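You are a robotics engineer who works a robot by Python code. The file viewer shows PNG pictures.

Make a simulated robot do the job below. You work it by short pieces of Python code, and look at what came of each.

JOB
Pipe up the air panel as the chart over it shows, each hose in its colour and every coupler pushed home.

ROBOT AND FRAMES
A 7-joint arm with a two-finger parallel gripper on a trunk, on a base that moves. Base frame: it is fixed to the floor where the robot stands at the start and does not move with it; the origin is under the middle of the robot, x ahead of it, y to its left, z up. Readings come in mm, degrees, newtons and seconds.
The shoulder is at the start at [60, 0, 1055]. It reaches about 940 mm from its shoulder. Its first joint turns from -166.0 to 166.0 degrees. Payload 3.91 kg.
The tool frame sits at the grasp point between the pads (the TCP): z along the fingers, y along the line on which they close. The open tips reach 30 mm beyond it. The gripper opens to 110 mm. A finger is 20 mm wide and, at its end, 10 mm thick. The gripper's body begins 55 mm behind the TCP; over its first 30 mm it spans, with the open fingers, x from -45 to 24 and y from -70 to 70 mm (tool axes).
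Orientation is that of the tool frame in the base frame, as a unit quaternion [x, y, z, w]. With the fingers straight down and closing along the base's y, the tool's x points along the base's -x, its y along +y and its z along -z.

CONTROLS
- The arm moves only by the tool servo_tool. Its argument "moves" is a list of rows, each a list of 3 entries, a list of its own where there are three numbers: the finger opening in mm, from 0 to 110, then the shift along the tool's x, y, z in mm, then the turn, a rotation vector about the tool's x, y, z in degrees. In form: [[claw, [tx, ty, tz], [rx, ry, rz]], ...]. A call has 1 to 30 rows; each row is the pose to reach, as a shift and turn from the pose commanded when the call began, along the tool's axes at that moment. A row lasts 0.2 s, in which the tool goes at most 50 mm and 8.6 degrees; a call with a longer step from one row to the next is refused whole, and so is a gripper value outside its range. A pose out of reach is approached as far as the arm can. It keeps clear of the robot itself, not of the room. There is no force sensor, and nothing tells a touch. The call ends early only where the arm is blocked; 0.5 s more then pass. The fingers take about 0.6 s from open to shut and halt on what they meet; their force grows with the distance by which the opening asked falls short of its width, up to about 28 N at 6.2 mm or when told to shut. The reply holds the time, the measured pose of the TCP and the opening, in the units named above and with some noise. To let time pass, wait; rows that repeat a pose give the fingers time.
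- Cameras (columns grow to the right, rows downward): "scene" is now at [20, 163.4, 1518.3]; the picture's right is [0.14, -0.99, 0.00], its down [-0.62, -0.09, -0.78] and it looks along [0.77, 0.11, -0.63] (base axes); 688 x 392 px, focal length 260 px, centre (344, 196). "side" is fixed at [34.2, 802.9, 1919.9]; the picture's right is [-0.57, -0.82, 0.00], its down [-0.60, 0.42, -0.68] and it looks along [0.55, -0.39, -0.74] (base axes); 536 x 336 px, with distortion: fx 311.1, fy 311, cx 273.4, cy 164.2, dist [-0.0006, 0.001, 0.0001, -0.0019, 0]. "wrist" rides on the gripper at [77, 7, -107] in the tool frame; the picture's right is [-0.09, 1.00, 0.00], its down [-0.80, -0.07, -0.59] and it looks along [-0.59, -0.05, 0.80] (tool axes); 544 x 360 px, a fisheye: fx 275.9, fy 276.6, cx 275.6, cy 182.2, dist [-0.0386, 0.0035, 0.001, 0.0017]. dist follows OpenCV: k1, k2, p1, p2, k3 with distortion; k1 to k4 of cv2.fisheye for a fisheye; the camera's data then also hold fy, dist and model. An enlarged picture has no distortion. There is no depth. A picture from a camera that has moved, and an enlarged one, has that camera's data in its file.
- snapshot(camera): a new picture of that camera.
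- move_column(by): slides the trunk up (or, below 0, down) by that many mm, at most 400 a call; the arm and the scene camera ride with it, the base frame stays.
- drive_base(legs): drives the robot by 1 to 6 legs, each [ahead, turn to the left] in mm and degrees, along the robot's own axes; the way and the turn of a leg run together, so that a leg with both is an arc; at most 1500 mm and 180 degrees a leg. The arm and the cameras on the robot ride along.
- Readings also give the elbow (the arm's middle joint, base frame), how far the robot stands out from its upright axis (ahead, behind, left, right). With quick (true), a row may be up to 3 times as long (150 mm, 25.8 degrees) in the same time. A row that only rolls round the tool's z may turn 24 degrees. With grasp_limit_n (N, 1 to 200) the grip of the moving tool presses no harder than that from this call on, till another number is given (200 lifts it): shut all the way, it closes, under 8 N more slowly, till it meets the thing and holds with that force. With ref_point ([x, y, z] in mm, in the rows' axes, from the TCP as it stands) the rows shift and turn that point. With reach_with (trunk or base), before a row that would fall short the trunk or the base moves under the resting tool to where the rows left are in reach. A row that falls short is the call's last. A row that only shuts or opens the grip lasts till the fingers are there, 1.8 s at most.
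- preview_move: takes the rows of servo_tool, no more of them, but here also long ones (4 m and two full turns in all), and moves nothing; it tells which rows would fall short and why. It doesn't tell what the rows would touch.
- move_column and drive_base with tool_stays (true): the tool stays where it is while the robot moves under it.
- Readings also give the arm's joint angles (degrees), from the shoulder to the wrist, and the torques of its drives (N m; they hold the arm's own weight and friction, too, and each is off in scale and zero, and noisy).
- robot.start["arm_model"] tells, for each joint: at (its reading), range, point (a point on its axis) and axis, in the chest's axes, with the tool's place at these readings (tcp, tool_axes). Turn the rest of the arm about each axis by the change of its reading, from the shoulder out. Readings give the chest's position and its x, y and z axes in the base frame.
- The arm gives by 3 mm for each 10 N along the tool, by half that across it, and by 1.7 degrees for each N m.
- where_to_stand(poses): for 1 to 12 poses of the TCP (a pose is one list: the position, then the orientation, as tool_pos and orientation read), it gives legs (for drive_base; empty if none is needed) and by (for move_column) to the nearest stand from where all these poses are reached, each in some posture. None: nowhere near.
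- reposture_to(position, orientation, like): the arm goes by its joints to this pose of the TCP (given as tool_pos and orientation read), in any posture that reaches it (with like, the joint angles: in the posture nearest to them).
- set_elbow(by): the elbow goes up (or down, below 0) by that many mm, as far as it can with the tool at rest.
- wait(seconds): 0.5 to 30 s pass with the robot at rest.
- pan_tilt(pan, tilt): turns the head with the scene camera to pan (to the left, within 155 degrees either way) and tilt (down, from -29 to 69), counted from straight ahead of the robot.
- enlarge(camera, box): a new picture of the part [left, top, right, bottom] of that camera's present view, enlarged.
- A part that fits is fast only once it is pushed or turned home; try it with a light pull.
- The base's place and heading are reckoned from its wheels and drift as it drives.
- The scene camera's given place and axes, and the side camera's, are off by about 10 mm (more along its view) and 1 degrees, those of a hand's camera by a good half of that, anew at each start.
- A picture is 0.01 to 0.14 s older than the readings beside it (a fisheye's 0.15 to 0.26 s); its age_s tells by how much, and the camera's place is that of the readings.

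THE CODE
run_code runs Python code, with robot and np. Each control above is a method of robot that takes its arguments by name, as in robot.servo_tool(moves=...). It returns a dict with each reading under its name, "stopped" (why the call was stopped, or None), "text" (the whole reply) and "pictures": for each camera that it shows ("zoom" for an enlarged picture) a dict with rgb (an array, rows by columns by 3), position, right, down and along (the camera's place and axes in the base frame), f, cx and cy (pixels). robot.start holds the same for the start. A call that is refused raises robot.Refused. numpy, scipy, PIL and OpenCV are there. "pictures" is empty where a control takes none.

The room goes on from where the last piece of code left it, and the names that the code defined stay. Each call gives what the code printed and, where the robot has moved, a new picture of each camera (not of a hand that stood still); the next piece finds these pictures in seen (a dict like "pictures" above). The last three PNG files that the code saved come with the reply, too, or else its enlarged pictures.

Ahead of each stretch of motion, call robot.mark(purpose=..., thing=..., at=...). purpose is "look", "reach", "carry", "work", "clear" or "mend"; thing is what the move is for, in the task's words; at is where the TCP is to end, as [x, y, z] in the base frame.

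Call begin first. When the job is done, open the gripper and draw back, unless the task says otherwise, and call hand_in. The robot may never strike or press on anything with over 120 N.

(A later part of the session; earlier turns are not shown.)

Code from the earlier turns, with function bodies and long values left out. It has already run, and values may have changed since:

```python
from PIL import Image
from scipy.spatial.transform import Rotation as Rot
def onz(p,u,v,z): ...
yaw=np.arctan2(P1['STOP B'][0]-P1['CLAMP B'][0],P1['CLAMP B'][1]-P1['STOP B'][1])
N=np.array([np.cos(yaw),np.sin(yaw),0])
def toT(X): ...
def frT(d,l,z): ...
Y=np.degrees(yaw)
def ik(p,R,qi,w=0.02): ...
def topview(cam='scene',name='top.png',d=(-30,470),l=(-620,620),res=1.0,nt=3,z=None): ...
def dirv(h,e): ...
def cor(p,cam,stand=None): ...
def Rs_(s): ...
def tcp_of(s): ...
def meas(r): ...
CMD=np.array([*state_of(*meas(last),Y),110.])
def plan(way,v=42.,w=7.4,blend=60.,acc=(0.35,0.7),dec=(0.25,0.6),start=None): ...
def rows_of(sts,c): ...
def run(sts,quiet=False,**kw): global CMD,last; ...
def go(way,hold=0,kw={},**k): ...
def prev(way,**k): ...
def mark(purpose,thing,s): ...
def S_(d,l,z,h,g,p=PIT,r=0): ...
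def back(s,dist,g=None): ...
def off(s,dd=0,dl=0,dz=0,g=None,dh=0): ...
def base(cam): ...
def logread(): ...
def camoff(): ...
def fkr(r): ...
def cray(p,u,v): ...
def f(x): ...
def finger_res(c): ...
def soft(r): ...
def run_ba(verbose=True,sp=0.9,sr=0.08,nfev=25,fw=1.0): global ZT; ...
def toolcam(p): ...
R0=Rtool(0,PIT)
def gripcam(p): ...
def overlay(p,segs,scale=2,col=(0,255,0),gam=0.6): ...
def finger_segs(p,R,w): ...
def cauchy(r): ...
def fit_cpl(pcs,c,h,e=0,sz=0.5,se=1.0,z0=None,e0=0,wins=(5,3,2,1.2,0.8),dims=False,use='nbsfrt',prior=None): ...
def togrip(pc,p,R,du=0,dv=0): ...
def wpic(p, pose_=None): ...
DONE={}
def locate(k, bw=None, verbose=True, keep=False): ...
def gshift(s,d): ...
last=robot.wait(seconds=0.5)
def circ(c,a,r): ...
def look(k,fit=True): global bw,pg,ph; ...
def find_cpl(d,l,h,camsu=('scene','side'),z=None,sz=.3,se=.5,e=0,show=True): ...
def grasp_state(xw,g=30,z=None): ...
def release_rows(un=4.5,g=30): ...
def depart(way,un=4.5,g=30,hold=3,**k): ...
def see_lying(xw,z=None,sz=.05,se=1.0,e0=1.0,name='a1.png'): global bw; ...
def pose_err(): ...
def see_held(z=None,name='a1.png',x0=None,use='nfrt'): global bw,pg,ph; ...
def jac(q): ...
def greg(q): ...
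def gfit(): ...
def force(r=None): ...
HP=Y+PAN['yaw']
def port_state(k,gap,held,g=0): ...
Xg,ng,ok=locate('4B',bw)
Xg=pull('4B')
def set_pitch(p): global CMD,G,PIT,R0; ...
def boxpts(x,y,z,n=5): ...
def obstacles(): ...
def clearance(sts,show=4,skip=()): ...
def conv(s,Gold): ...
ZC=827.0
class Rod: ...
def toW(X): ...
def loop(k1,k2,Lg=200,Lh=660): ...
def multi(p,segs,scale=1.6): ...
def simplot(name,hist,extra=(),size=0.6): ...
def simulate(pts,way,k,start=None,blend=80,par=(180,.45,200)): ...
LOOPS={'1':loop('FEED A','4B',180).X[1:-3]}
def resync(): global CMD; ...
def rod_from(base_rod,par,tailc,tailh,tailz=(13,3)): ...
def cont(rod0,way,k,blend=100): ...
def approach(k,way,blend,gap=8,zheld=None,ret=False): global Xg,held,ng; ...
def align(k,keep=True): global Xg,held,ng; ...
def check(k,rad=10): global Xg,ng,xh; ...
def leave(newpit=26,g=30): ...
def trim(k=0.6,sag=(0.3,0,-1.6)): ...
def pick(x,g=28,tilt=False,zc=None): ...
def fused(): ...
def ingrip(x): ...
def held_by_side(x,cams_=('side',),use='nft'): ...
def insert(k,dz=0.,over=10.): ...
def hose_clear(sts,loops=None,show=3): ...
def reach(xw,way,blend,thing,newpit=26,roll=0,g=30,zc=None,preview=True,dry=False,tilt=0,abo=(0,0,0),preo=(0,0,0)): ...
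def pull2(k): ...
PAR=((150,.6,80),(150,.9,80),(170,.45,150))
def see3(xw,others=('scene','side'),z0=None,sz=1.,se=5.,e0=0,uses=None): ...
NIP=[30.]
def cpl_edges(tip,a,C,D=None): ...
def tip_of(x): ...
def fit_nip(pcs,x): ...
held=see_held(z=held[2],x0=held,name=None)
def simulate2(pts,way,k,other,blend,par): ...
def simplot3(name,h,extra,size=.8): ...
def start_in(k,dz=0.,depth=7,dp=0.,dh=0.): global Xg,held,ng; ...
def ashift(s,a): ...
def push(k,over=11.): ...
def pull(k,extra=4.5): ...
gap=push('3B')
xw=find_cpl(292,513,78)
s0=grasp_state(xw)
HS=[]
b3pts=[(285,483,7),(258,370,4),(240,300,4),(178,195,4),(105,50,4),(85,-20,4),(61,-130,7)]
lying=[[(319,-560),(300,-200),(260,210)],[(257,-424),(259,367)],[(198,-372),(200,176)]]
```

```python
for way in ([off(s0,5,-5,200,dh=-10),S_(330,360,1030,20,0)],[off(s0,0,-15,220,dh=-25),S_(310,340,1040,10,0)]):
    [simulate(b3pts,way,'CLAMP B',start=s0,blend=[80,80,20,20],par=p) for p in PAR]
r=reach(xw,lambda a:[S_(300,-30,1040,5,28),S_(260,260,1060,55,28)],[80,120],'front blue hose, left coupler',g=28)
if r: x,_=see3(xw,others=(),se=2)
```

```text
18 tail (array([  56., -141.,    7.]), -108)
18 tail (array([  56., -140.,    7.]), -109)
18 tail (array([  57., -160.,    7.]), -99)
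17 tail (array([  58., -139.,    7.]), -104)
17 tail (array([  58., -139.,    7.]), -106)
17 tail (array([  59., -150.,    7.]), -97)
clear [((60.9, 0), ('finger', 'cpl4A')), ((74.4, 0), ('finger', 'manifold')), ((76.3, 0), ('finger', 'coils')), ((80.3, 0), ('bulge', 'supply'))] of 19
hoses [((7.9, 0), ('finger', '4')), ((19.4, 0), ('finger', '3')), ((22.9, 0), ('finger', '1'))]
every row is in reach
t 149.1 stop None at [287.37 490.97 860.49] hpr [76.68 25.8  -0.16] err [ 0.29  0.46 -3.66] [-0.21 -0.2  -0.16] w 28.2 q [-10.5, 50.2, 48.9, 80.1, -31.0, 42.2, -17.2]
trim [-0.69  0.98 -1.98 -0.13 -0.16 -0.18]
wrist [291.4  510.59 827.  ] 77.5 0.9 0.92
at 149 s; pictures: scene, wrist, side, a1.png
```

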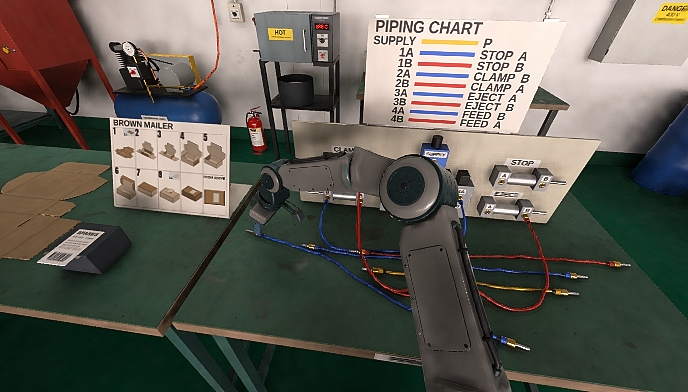

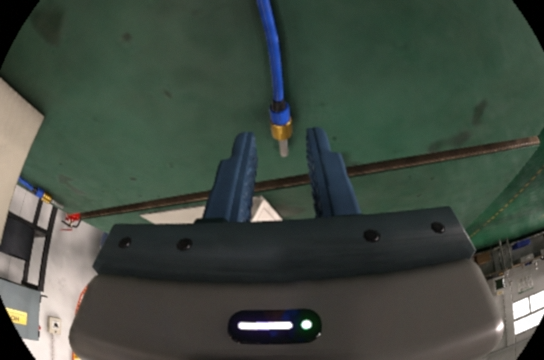

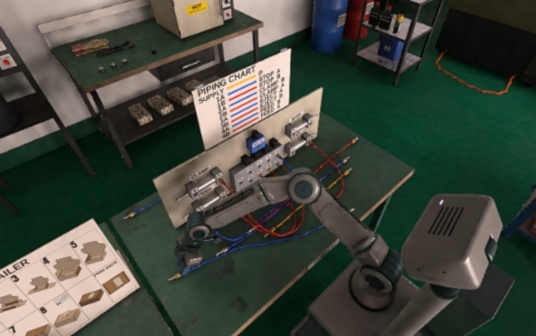

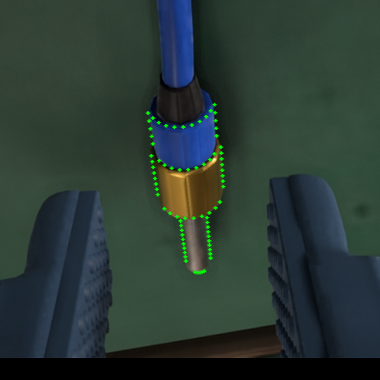

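```python
GT=np.array([2.0,0,1.0])
r=pick(x,g=26); held=see_held(z=min(ingrip(x)[2],1.6),name=None); print(ingrip(x)); xx=held_by_side(x)
```

```text
t 151.5 stop None at [291.2  508.97 825.53] hpr [77.7  26.26 -0.04] err [0.22 0.64 0.23] [ 0.19  0.26 -0.04] w 13.4 q [-13.0, 54.4, 47.1, 77.9, -32.4, 39.8, -17.8]
held [ 2.75 -0.02  1.27  0.01  0.68] 0.97 tip [38.04 -0.01  1.69]
[2.08 0.17 1.27]
two-view [ 2.56  0.    1.37 -0.07  0.58] 0.91
at 152 s; pictures: scene, wrist, side, a1.png
```

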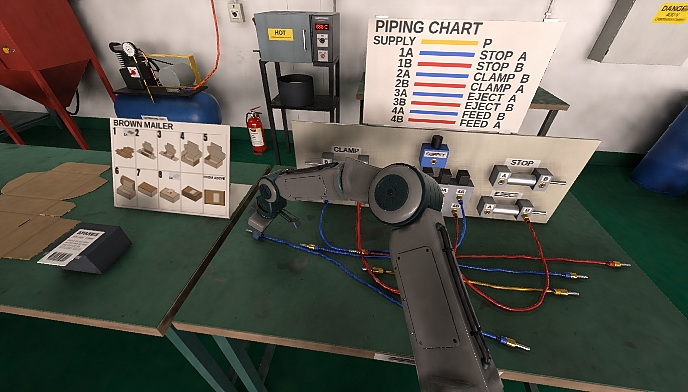

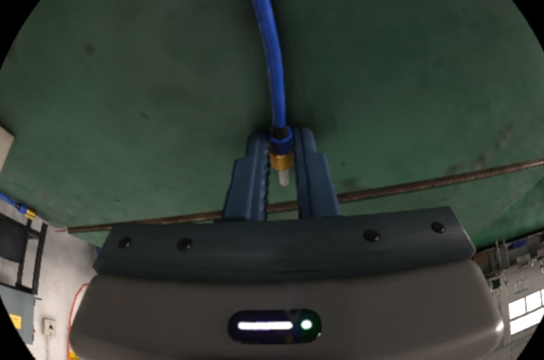

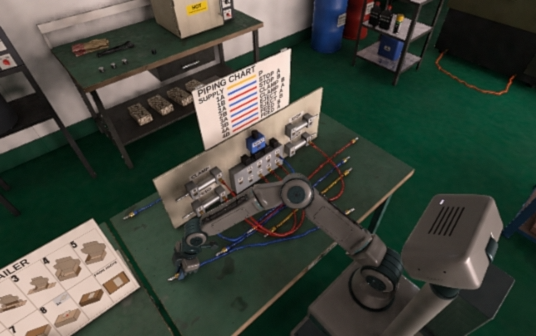

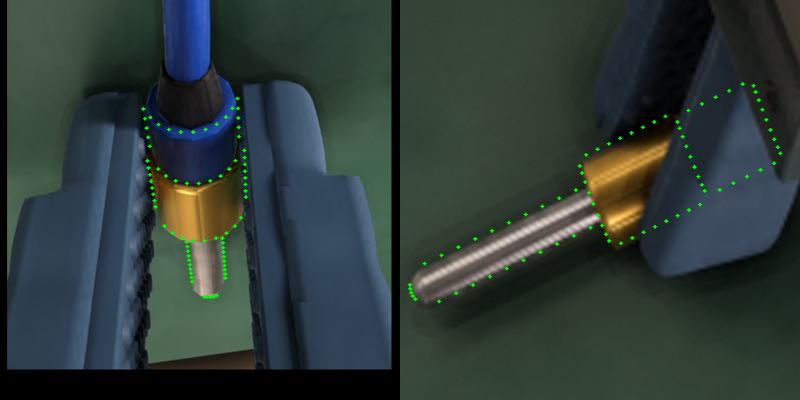

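```python
held=(held+xx)/2
mark('carry','blue hose to CLAMP B',port_state('CLAMP B',0,held))
approach('CLAMP B',[off(CMD,3,-12,200,dh=-18),S_(320,345,1030,14,0)],[80,80])
topview('scene','a2.png')
```

```text
clear [((41.5, 13), ('finger', 'blkCLAMP B')), ((43.4, 13), ('finger', 'barrelCLAMP B')), ((56.3, 13), ('finger', 'rodCLAMP B'))] of 14
t 155.2 stop None at [386.8  308.89 991.43] hpr [ 0.18 25.93  0.08] err [ 0.16  1.1  -1.64] [ 0.47 -0.07  0.08] w 13.4 q [-15.3, 31.0, 25.0, 78.0, -33.5, 55.3, 49.9]
held [ 2.66 -0.02  1.32  0.15  1.68] 0.98 tip [37.95  0.08  2.36]
ports ['1A', '1B', '2A'] corr [ 0.19 -0.39 -0.25  0.01 -0.01  0.01] port in grip [47.95 -1.37  2.63] axis h,e [-0.39  0.03]
port - tip [10.   -1.45  0.27] perr [-1.08  0.9  -1.64]
at 155 s; pictures: scene, wrist, side, a1.png, a2.png
```

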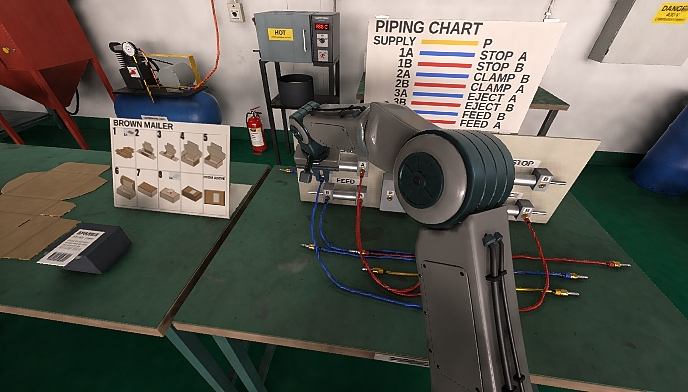

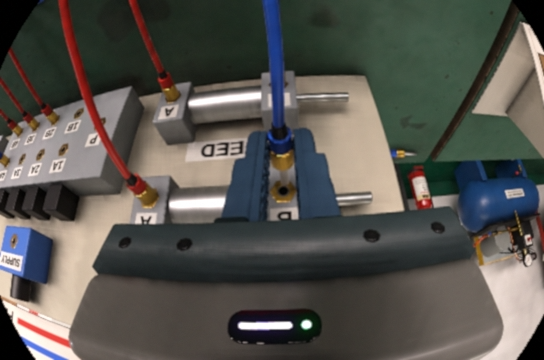

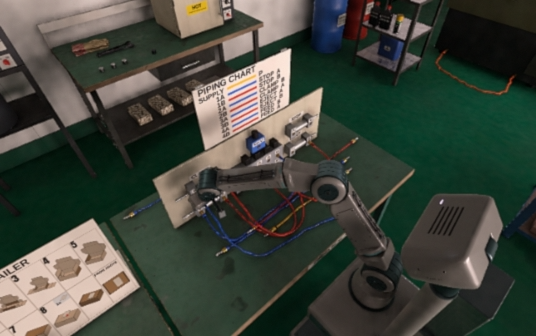

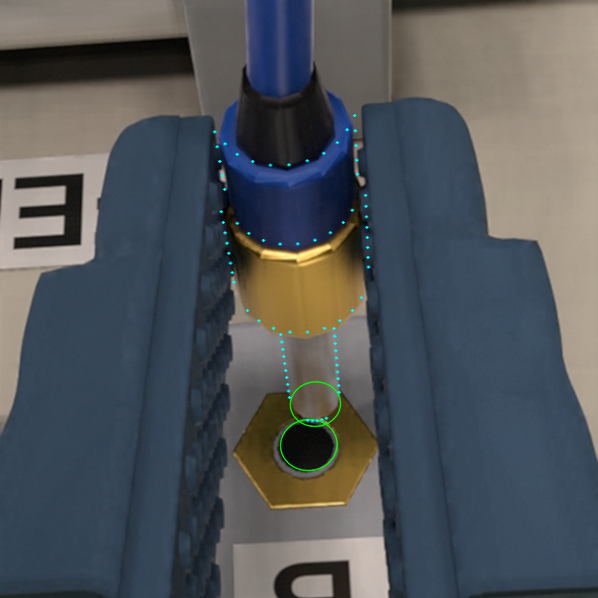

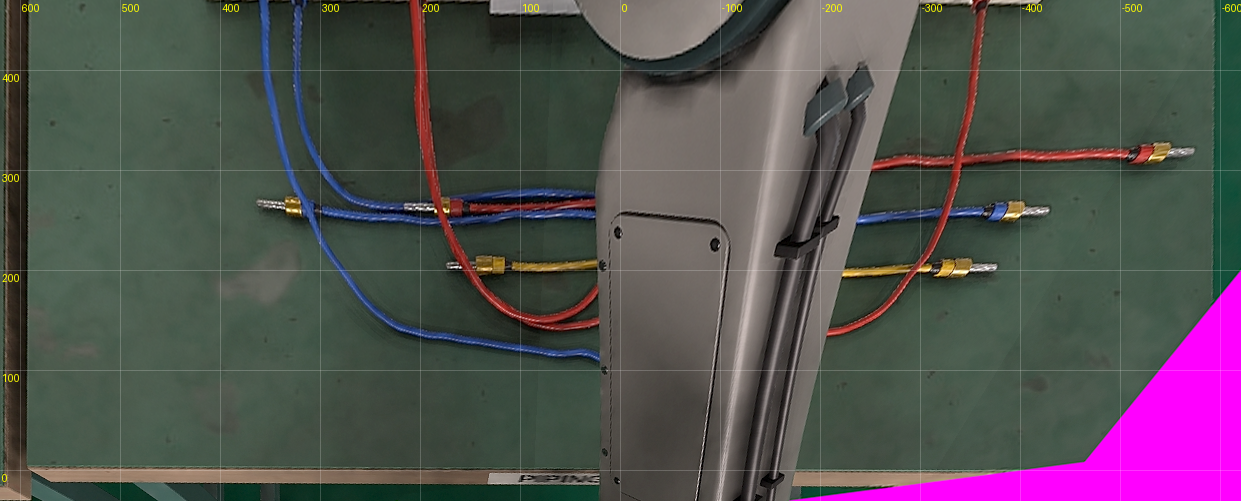

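```python
Xg=Xg+[0,-0.3,0.1]
gap=insert('CLAMP B',over=11.5)
if abs(gap)<2.2: pull2('CLAMP B')
topview('side','a2.png')
```

```text
t 157.7 stop None at [428.37 306.59 993.12] hpr [ 0.24 24.86 -0.1 ] err [-8.55  0.8  -0.32] [ 0.53 -1.14 -0.1 ] w 13.4 q [-15.4, 38.2, 24.7, 65.5, -32.5, 60.7, 44.3]
held [3.05 0.2  1.32 0.37 3.48] 0.93 tip [38.28  0.43  3.46]
ports ['1A', '1B'] corr [-0.07 -0.28 -0.15  0.04 -0.02 -0.01] port in grip [6.01 0.46 1.13] axis h,e [-0.41  1.24]
perr [-9.39  1.59 -0.39] F [-20.99  -4.18   1.17]
port x - collar front -3.039375609812076
at 158 s; pictures: scene, wrist, side, a1.png, a2.png
```

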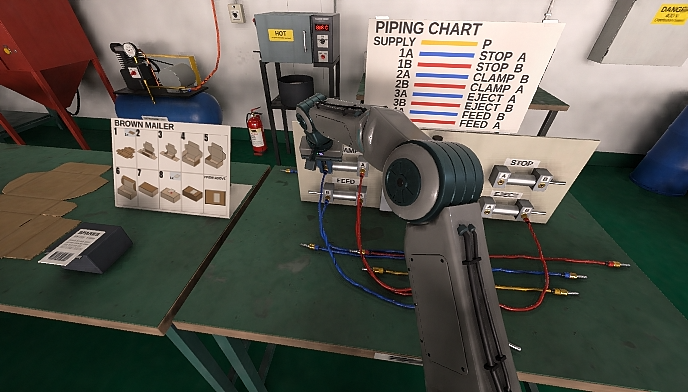

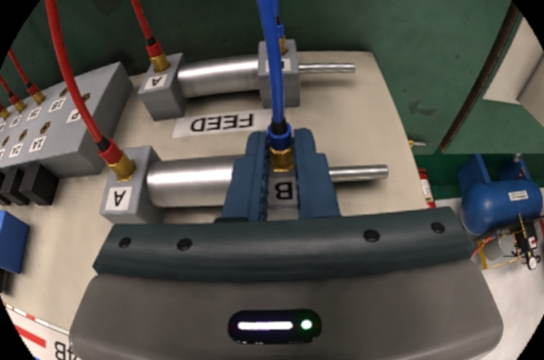

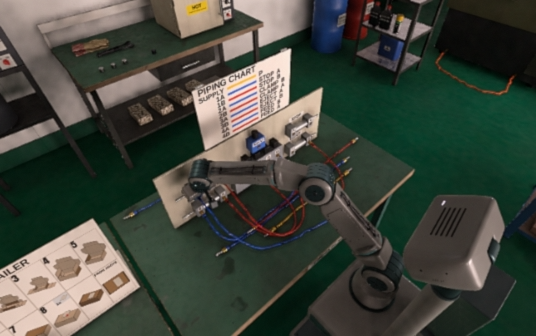

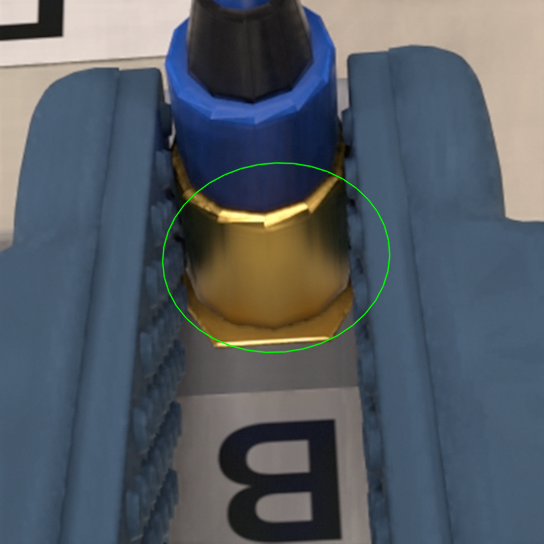

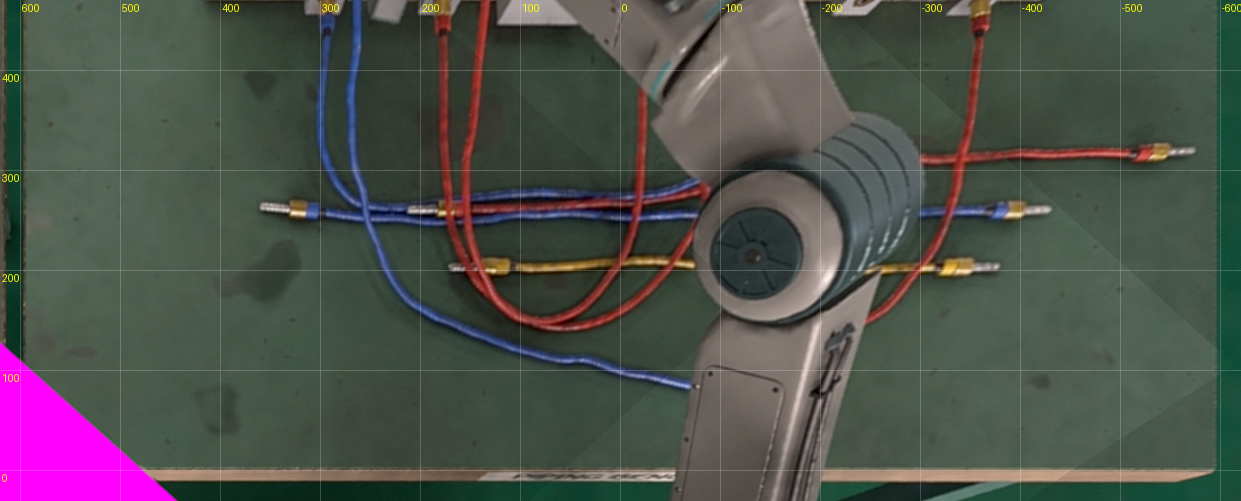

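```python
pull2('CLAMP B')
topview('scene','a2.png',d=(-30,200),l=(-350,0),res=.6,nt=1)
```

```text
t 158.8 stop None at [428.74 308.32 991.98] hpr [ 0.29 26.43  0.5 ] err [ 6.21  2.46 -1.46] [0.57 0.43 0.5 ] w 13.4 q [-15.2, 36.4, 24.3, 68.8, -33.1, 57.6, 45.6]
held [ 2.02 -0.08  1.32  0.12  2.56] 0.9 tip [37.29 -0.01  2.9 ]
ports ['P', '1A', '1B'] corr [-0.18 -0.79 -0.84  0.04 -0.07 -0.02] port in grip [ 6.08 -0.03  1.25] axis h,e [-0.46 -0.35]
perr [ 5.82  2.19 -0.52] F [12.38  5.67  2.91]
moved out 0.06911794219445255
at 159 s; pictures: scene, wrist, side, a1.png, a2.png
```

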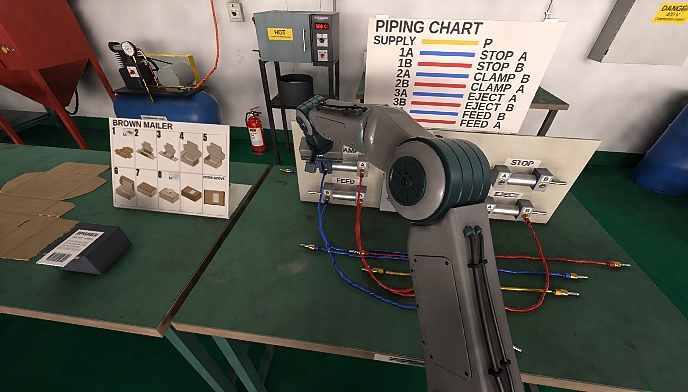

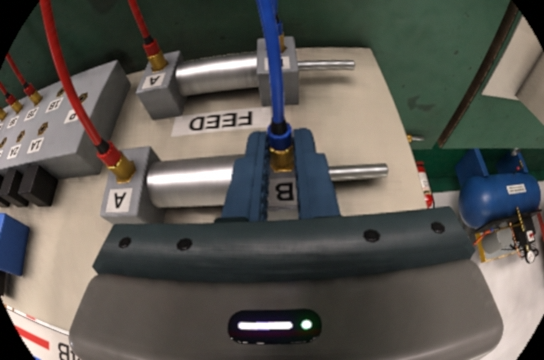

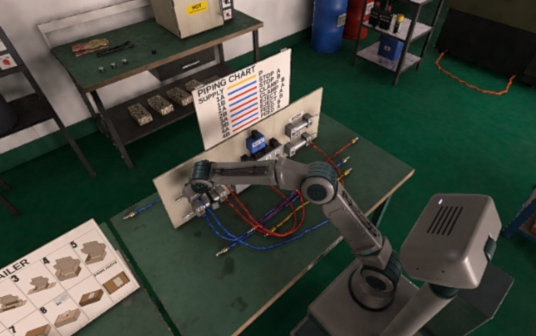

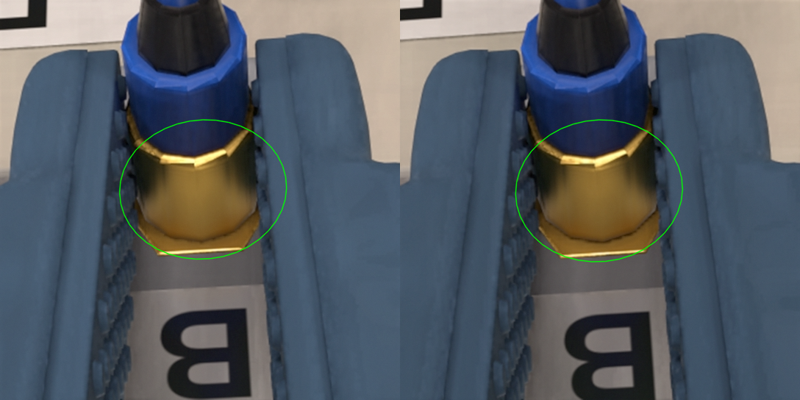

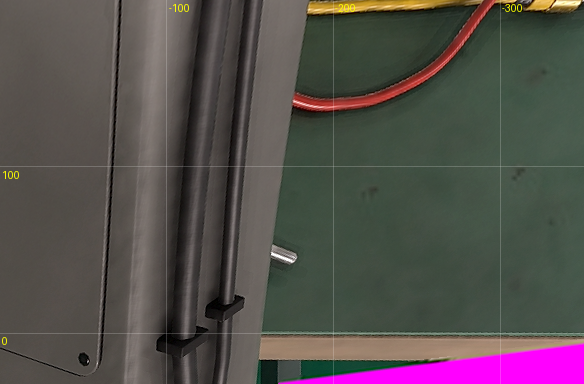

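```python
DONE['CLAMP B']='blue'
xw=np.array([*frT(55,-144,ZC),Y-107,0]); GT=np.array([2.2,0,1.0])
r=reach(xw,lambda a:[S_(260,210,1070,-15,28),S_(140,-10,1020,-75,28)],[80,120],'other end of the blue hose',g=28)
if r: x,x2=see3(xw,others=(),se=2)
```

```text
clear [((73.7, 0), ('finger', 'cplCLAMP B')), ((81.8, 0), ('finger', 'cplCLAMP A')), ((90.1, 0), ('finger', 'blkCLAMP B')), ((94.6, 0), ('finger', 'barrelCLAMP B'))] of 19
hoses [((57.3, 21), ('finger', '4')), ((67.9, 21), ('body', '4')), ((67.9, 21), ('cam', '1'))]
every row is in reach
t 164.1 stop None at [  63.3  -125.77  860.68] hpr [-106.57   26.09   -0.14] err [ 2.27 -1.48 -3.07] [ 0.43  0.09 -0.14] w 28.5 q [9.6, 3.6, 2.3, 140.6, -36.4, 46.9, 127.5]
trim [ 1.1  -1.7  -0.51  0.31  0.04 -0.23]
wrist [  55.11 -142.82  827.  ] -110.9 1.1 0.92
at 164 s; pictures: scene, wrist, side, a1.png
```

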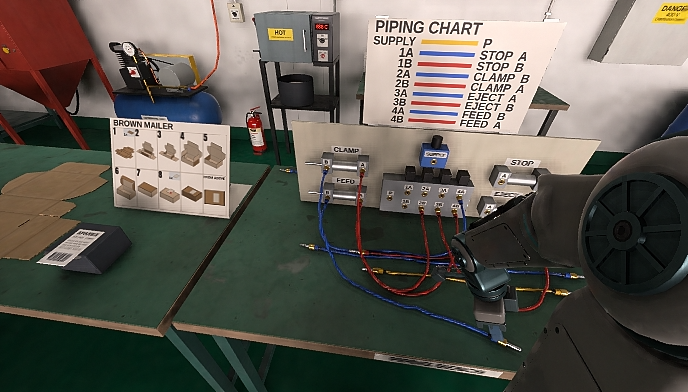

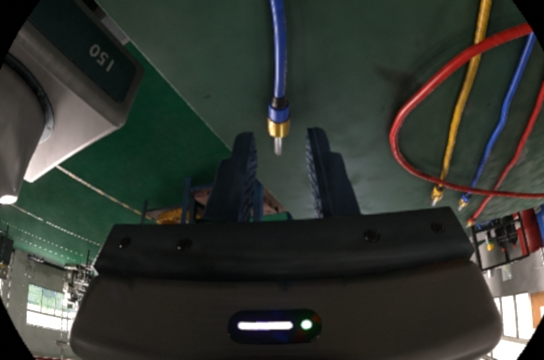

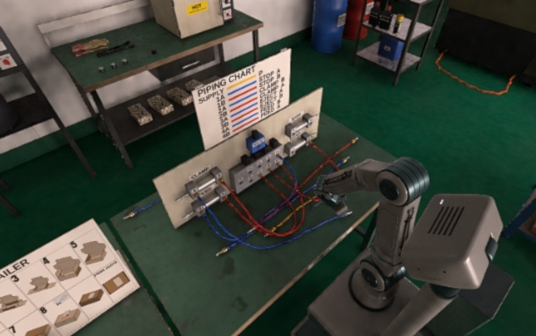

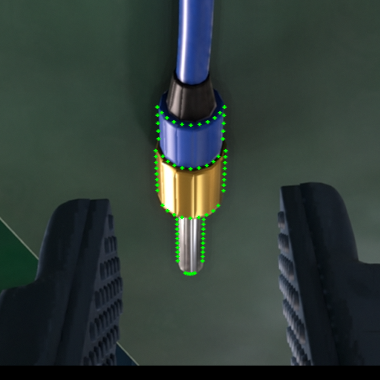

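```python
r=pick(x,g=26); held=see_held(z=min(ingrip(x)[2],1.6),name='a2.png'); print(ingrip(x))
if 12.5<last['gripper_width']<14.5 and 0.5<held[0]<5.5 and held[2]>-1.2:
    mark('carry','blue hose to 2A',port_state('2A',0,held))
    approach('2A',[S_(72,-125,990,-92,0),S_(270,-15,1030,-18,0)],[80,90])
    topview('side','a3.png')
```

```text
t 166.1 stop None at [  56.69 -140.82  825.58] hpr [-110.66   26.11   -0.11] err [ 1.2  -0.63  0.29] [ 0.24  0.11 -0.11] w 13.5 q [10.4, 9.4, 0.2, 141.9, -40.7, 41.6, 134.6]
held [ 2.4  -0.16  0.64 -0.51  1.27] 0.98 tip [37.69 -0.47  1.43]
[2.53 0.1  0.64]
clear [((41.6, 17), ('finger', 'manifold')), ((46.5, 17), ('bulge', 'supply')), ((47.1, 17), ('finger', 'cpl2B'))] of 18
t 170.6 stop None at [385.7   -0.13 925.27] hpr [-0.4  26.05  0.09] err [ 0.34 -1.16 -1.09] [-0.12  0.05  0.09] w 13.5 q [3.6, 20.4, 2.3, 103.3, -0.6, 30.3, -0.5]
held [ 2.12 -0.12  0.64 -0.64  1.17] 0.99 tip [37.41 -0.52  1.36]
ports ['P', '1A', '1B', '2A', '3A', 'EJECT A'] corr [-0.18 -0.72  0.49  0.01  0.06 -0.12] port in grip [46.54  1.32  1.36] axis h,e [ 0.04 -0.03]
port - tip [ 9.12  1.84 -0.  ] perr [-0.11 -1.54 -0.06]
at 171 s; pictures: scene, wrist, side, a2.png, a1.png, a3.png
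```

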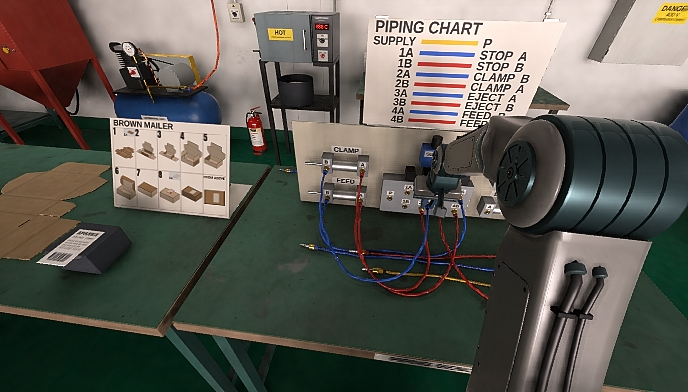

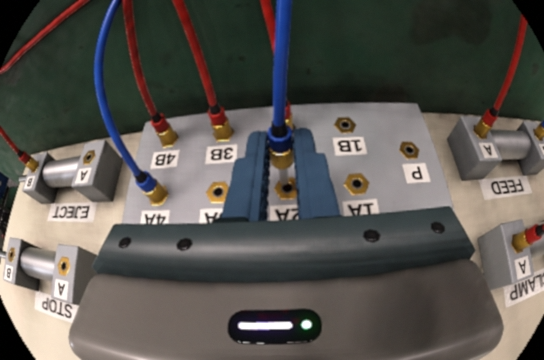

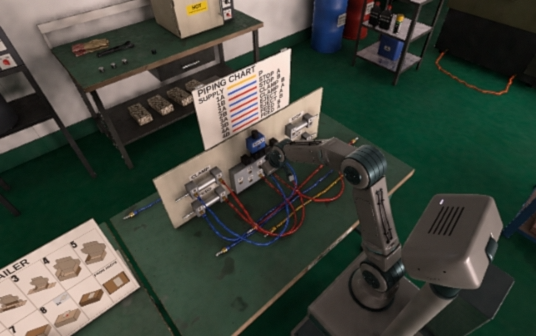

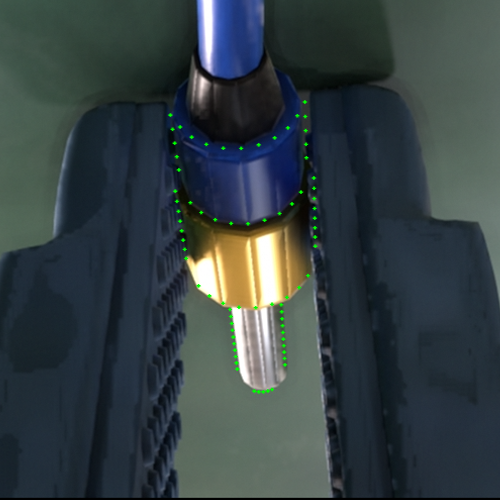

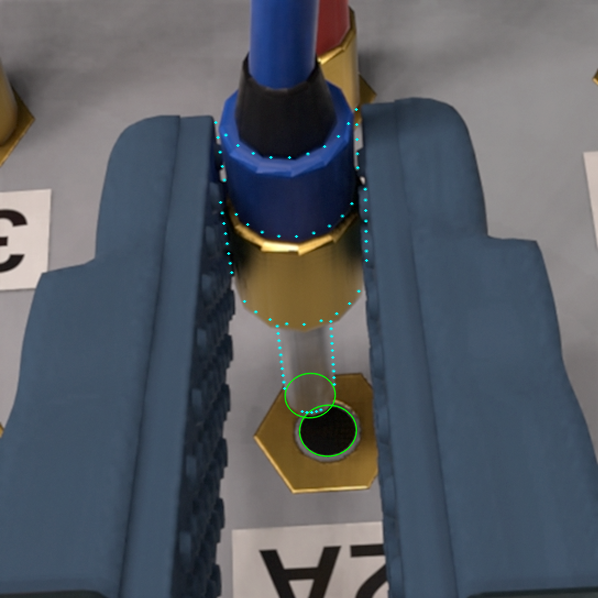

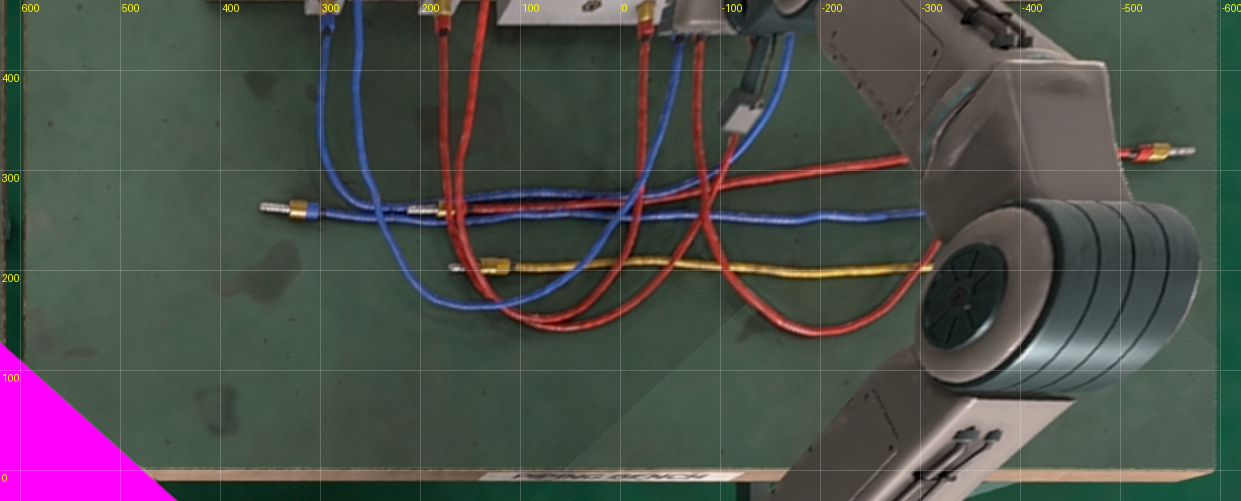

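```python
Xg=Xg+[0,-0.2,0]
gap=insert('2A',over=11)
if -3.5<gap<2.2: pull2('2A')
```

```text
t 173.1 stop None at [425.28   0.92 926.39] hpr [-0.45 24.76 -0.06] err [-9.01 -1.51  0.03] [-0.16 -1.24 -0.06] w 13.5 q [4.0, 26.8, 3.7, 93.1, -3.0, 35.6, 1.8]
held [2.76 0.09 0.64 0.83 2.22] 0.92 tip [38.03  0.6   2.01]
ports ['P', '1A', '1B', '3A', 'EJECT A'] corr [-0.14 -0.45 -0.03  0.    0.02 -0.05] port in grip [ 6.23 -0.15  1.19] axis h,e [0.27 1.26]
perr [-8.6  -1.59 -0.23] F [-21.6   -3.3    4.48]
port x - collar front -2.5298706412231056
t 174.2 stop None at [426.58   1.77 925.31] hpr [-0.68 26.51 -0.11] err [ 5.89 -0.73 -1.05] [-0.39  0.51 -0.11] w 13.4 q [4.0, 25.5, 3.7, 95.5, -3.0, 32.6, 1.9]
held [0.65 0.01 0.64 0.12 2.89] 0.93 tip [35.9   0.08  2.43]
ports ['P', '1A', '1B', '3A', 'EJECT A'] corr [ 0.08 -0.52 -0.55  0.03  0.   -0.04] port in grip [ 6.48 -0.21  1.38] axis h,e [ 0.38 -0.47]
perr [ 5.3  -1.82 -0.73] F [13.59 -3.72  2.04]
moved out 0.2527028973315737
at 174 s; pictures: scene, wrist, side, a1.png
```

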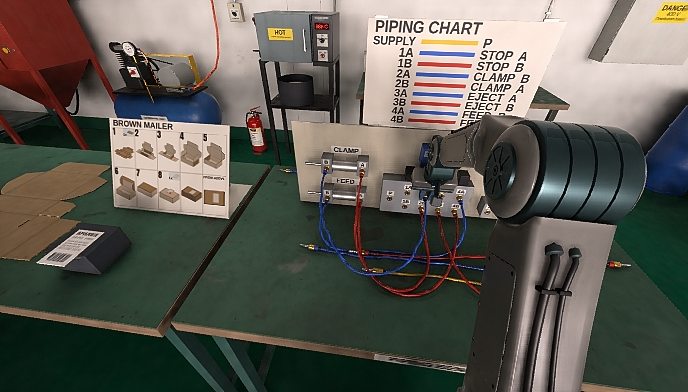

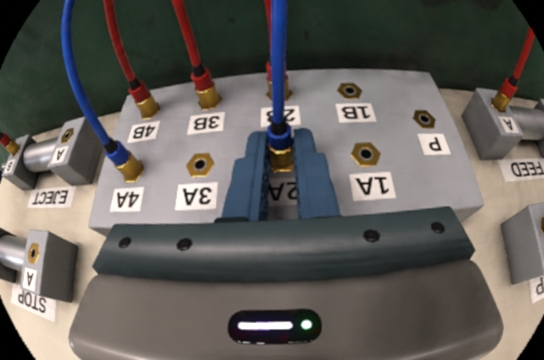

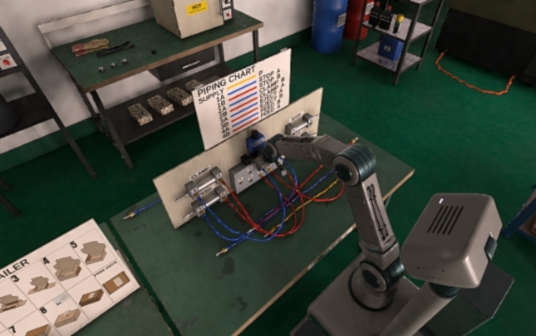

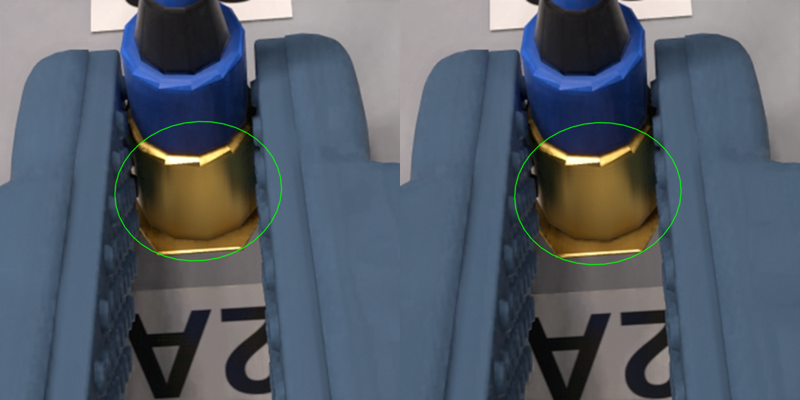

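```python
DONE['2A']='blue'; LOOPS['5']=loop('CLAMP B','2A',150).X[1:-3]
ps=cor(base('side'),'side')
for n,(u,v) in {'bluerack':(505,235),'bluerack2':(536,250)}.items(): print(n,toT(onz(ps,u,v,0)),toT(onz(ps,u,v,100)))
def reachable(sts,zs):
    ch=frT(-261,10,zs); Rc=Rot.from_euler('z',yaw+np.radians(.3)).as_matrix(); out=[]; q=None
    for s in sts:
        pl=Rc.T@(tcp_of(s)-ch); R=Rc.T@Rs_(s)
        if q is None: w=pl-205*R[:,2]; q=np.array([-np.degrees(np.arctan2(w[1],w[0]-60)),40,0,80,0,50,0.]); q[6]=-(s[3]-Y)-q[0]
        q,e=ik(pl,R,q); out.append([*q.round(0),round(e,1)])
    return np.array(out)
b2pts=[(257,-358,7),(250,-150,4),(255,50,4),(250,200,4),(262,300,7)]
s0=S_(257,-388,827,-90,0)
way=[S_(225,-500,865,-95,0,28),S_(90,-690,1050,-112,0,48),S_(70,-640,1480,-95,0,58),S_(270,-440,1490,-15,0,55),S_(340,-130,1150,5,0,32)]; bl=[50,120,130,120,120,20]
pre=port_state('3A',10,np.zeros(5)); sts=plan(way+[off(pre,-25,0,5),pre],start=s0,blend=bl); print(len(sts)); print(reachable(sts[::4],1145))
HS=[simulate(b2pts,way,'3A',start=s0,blend=bl,par=p) for p in PAR]
simplot3('a1.png',HS[0][::2]+[h[-1] for h in HS],list(LOOPS.values())+lying,size=.7)
for X in HS[0][:30:2]:
    i=np.argmin(np.abs(X[:,1]+315)); print(X[0].round(0),'tail',X[-1].round(0),'at leg',X[i].round(0))
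```

```text
bluerack [ -533.33 -1373.08     0.  ] [ -521.19 -1272.02   100.  ]
bluerack2 [ -718.24 -1408.1      0.  ] [ -696.47 -1305.22   100.  ]
47
[[ 34.  56.  -0.  93. -56.  26. 107.   0.]
 [ 45.  55.   0.  84. -52.  32.  96.   0.]
 [ 53.  51.  -0.  76. -58.  41.  96.   0.]
 [ 57.  41.   0.  72. -56.  46.  85.   0.]
 [ 57.  30.   0.  66. -47.  51.  64.   0.]
 [ 57.  20.   0.  60. -28.  49.  33.   0.]
 [ 57.  14.   0.  64.   5.  45.  -6.   0.]
 [ 54.  14.   0.  65.  31.  55. -38.   0.]
 [ 44.   9.   0.  86.  34.  50. -50.   0.]
 [ 31.   9.   0. 103.  30.  38. -49.   0.]
 [ 18.  17.   0. 113.  28.  23. -44.   0.]
 [  9.  35.   0. 115.  39.   6. -47.   0.]]
49 tail (array([ 163., -312.,    7.]), -48)
49 tail (array([ 168., -304.,    7.]), -48)
49 tail (array([  62., -335.,    7.]), -67)
[ 253. -395.   12.] tail [266. 360.   9.] at leg [ 254. -324.   10.]
[ 235. -460.   34.] tail [261. 293.   9.] at leg [ 242. -320.   16.]
[ 203. -526.   76.] tail [261. 218.   9.] at leg [ 226. -322.   22.]
[ 164. -581.  129.] tail [261. 144.   9.] at leg [ 209. -323.   22.]
[ 127. -634.  185.] tail [257.  64.   9.] at leg [ 199. -308.   14.]
[  99. -667.  258.] tail [249. -10.   9.] at leg [ 188. -310.   13.]
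[  87. -671.  340.] tail [239. -68.  10.] at leg [ 179. -320.   17.]
[  82. -662.  423.] tail [ 229. -114.    5.] at leg [ 174. -317.   30.]
[  78. -652.  506.] tail [ 211. -179.    3.] at leg [ 171. -312.   27.]
[  80. -636.  587.] tail [ 194. -233.    3.] at leg [ 166. -315.   40.]
[ 106. -601.  641.] tail [ 185. -258.    3.] at leg [ 166. -312.   45.]
[ 139. -564.  659.] tail [ 184. -260.    3.] at leg [ 166. -311.   49.]
[ 174. -528.  663.] tail [ 184. -260.    3.] at leg [ 166. -312.   47.]
[ 209. -491.  662.] tail [ 184. -260.    3.] at leg [ 166. -314.   44.]
[ 246. -442.  646.] tail [ 185. -260.    3.] at leg [ 168. -319.   37.]
at 174 s; pictures: a1.png
```

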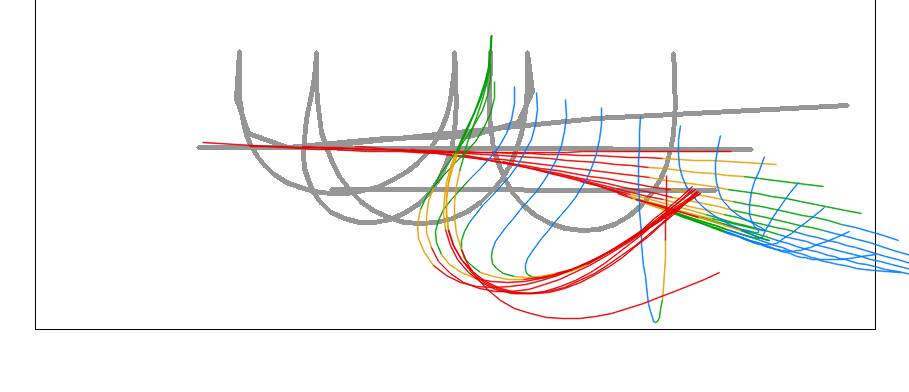

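```python
def trial(pts,way,k,s0,bl,zs,show=False):
    pre=port_state(k,10,np.zeros(5)); sts=plan(way+[off(pre,-25,0,5),pre],start=s0,blend=bl); Q=reachable(sts[::3],zs); print('n',len(sts),'max ik err',Q[:,-1].max(),'J4 min',Q[:,3].min(),'J6',Q[:,5].min(),Q[:,5].max(),'J7',Q[:,6].min(),Q[:,6].max())
    HS=[simulate(pts,way,k,start=s0,blend=bl,par=p) for p in PAR]
    if show:
        for X in HS[0][::3]:
            i=np.argmin(np.abs(X[:,1]+315)); print(X[0].round(0),'tail',X[-1].round(0),'at leg',X[i].round(0))
    return HS
way=[S_(230,-500,865,-94,0,28),S_(140,-680,1060,-104,0,55),S_(130,-620,1570,-88,0,85),S_(200,-520,1560,-60,0,80),S_(300,-220,1230,0,0,45)]; bl=[50,120,100,100,150,20]
HS=trial(b2pts,way,'3A',s0,bl,1075,True)
simplot3('a1.png',HS[0][::2]+[h[-1] for h in HS],list(LOOPS.values())+lying,size=.7)
```

```text
n 45 max ik err 0.0 J4 min 45.0 J6 13.0 46.0 J7 -51.0 97.0
47 tail (array([ 166., -385.,    7.]), -64)
47 tail (array([ 165., -378.,    7.]), -79)
47 tail (array([ 126., -418.,    7.]), -58)
[ 254. -395.   12.] tail [266. 360.   9.] at leg [ 254. -324.   10.]
[ 227. -496.   54.] tail [261. 254.   9.] at leg [ 239. -311.   17.]
[ 186. -583.  141.] tail [260. 141.   9.] at leg [ 222. -305.   18.]
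[ 151. -651.  244.] tail [253.  21.   9.] at leg [ 208. -305.   13.]
[ 138. -659.  370.] tail [242. -72.  10.] at leg [ 197. -326.   20.]
[ 135. -645.  496.] tail [ 227. -157.    3.] at leg [ 195. -317.   29.]
[ 133. -631.  622.] tail [ 204. -263.    3.] at leg [ 190. -325.   34.]
[ 148. -592.  735.] tail [ 167. -422.    3.] at leg [ 167. -422.    3.]
[ 196. -511.  718.] tail [ 167. -422.    2.] at leg [ 167. -422.    2.]
[ 228. -422.  632.] tail [ 168. -423.    3.] at leg [ 147. -316.  385.]
[ 256. -335.  536.] tail [ 169. -424.    4.] at leg [ 223. -319.  508.]
[ 283. -253.  439.] tail [ 170. -425.   10.] at leg [ 157. -309.    3.]
[ 308. -181.  337.] tail [ 170. -426.    9.] at leg [ 157. -309.    4.]
[ 330. -119.  231.] tail [ 170. -427.    9.] at leg [ 157. -310.    4.]
[353. -58. 125.] tail [ 171. -428.    9.] at leg [ 158. -312.    4.]
[400. -51. 107.] tail [ 183. -429.    9.] at leg [ 143. -318.    4.]
at 174 s; pictures: a1.png
```

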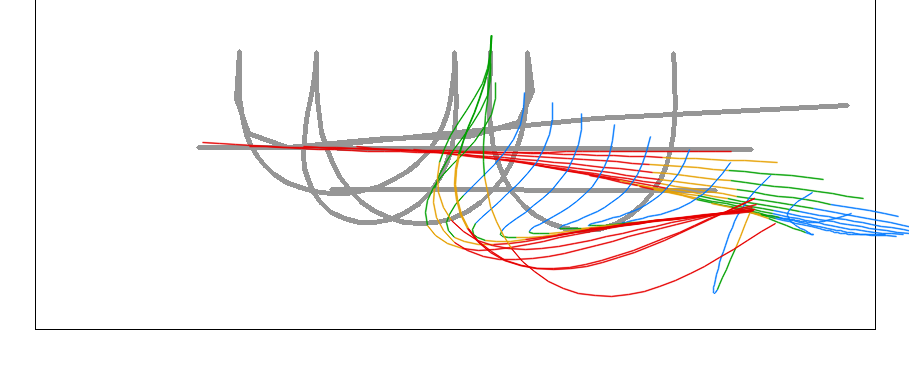

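```python
WAYB=[S_(250,-500,865,-90,0,30),S_(245,-690,1060,-92,0,62),S_(90,-600,1590,-85,0,85),S_(170,-500,1560,-55,0,80),S_(290,-220,1230,0,0,45)]; BLB=[50,120,40,100,150,20]
HS=trial(b2pts,WAYB,'3A',s0,BLB,1085,True)
xw=find_cpl(258,-390,-90,camsu=('side',))
rr,a=leave(26); mark('clear','blue coupler in 2A',a)
r=run(rr+list(plan([a,off(a,-25,0,10)],start=rr[-1],blend=20)))
def column(by,**k):
    global last
    t0,_=fused(); last=robot.move_column(by=by,**k); logread(); t1,_=fused(); print('column',last['stopped'],t1-t0,last['chest position'])
    if not k.get('tool_stays'): CMD[2]+=by
    trim(.7)
mark('reach','buried blue hose, right coupler',grasp_state(xw))
column(130)
```

```text
n 46 max ik err 0.0 J4 min 53.0 J6 13.0 40.0 J7 -55.0 98.0
48 tail (array([ 115., -486.,    7.]), -85)
48 tail (array([ 113., -478.,    7.]), -97)
48 tail (array([ 102., -490.,    7.]), -69)
[ 256. -396.   12.] tail [266. 360.   9.] at leg [ 256. -325.    9.]
[ 250. -501.   57.] tail [259. 250.   9.] at leg [ 252. -316.   17.]
[ 247. -596.  148.] tail [258. 128.   9.] at leg [ 252. -319.   17.]
[ 235. -663.  258.] tail [257.   7.   9.] at leg [ 247. -323.   14.]
[ 203. -661.  381.] tail [257. -78.  10.] at leg [ 233. -312.   15.]
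[ 167. -641.  501.] tail [ 248. -159.    3.] at leg [ 217. -319.   29.]
[ 132. -621.  621.] tail [ 223. -259.    3.] at leg [ 204. -320.   34.]
[  98. -599.  741.] tail [ 141. -458.    3.] at leg [ 141. -458.    3.]
[ 144. -525.  742.] tail [ 103. -517.    3.] at leg [ 118. -467.  351.]
[ 191. -441.  669.] tail [ 103. -518.    3.] at leg [ 144. -355.  264.]
[ 226. -357.  571.] tail [ 103. -519.    3.] at leg [ 165. -314.  455.]
[ 260. -276.  474.] tail [ 106. -520.   10.] at leg [ 133. -312.   16.]
[ 291. -203.  372.] tail [ 106. -521.    9.] at leg [ 131. -311.    3.]
[ 318. -139.  267.] tail [ 106. -522.    9.] at leg [ 131. -312.    3.]
[343. -78. 160.] tail [ 106. -524.    9.] at leg [ 131. -313.    3.]
[380. -51. 107.] tail [ 109. -530.    9.] at leg [ 123. -319.    3.]
[419. -51. 107.] tail [ 119. -533.    9.] at leg [ 102. -321.    3.]
coupler [ 256.86 -396.42  825.65] h -92.4 e 0.0 q 0.99
t 175.8 stop None at [382.15   1.56 975.2 ] hpr [-0.23 26.17 -0.19] err [ 1.39 -1.01 -1.6 ] [ 0.06  0.17 -0.19] w 30.2 q [4.9, 17.0, 4.4, 99.7, -1.9, 37.3, 0.6]
column None [  0.36   0.2  129.92] [146.1, 257.6, 1084.5]
trim [ 1.65 -0.75  0.21  0.05 -0.   -0.24]
at 178 s; pictures: scene, wrist, side, a1.png
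```

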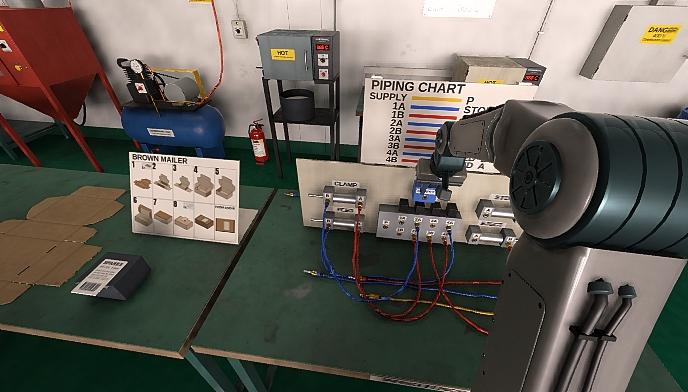

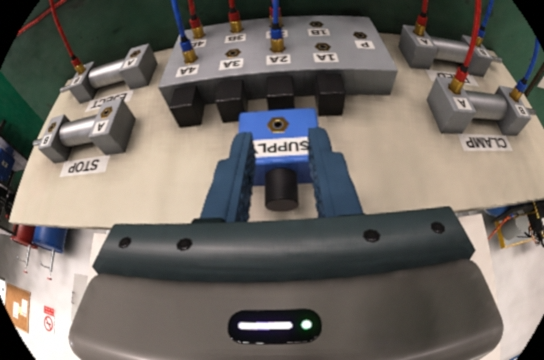

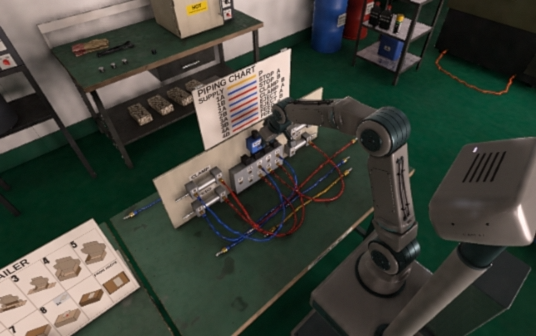

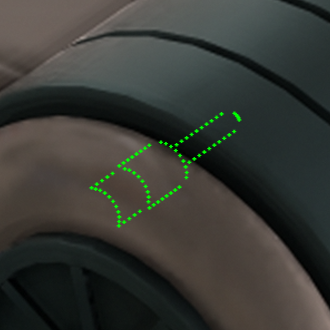

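```python
import inspect
xw=find_cpl(258,-389,-90,camsu=('side',))
ps=robot.snapshot(camera='side')['pictures']['side']; pc=robot.snapshot(camera='scene')['pictures']['scene']
Image.fromarray(ps['rgb']).resize((1072,672)).save('a2.png'); Image.fromarray(pc['rgb']).resize((1376,784)).save('a3.png')
```

```text
coupler [ 257.37 -389.81  825.66] h -90.1 e 0.4 q 0.78
at 178 s; pictures: a1.png, a2.png, a3.png
```

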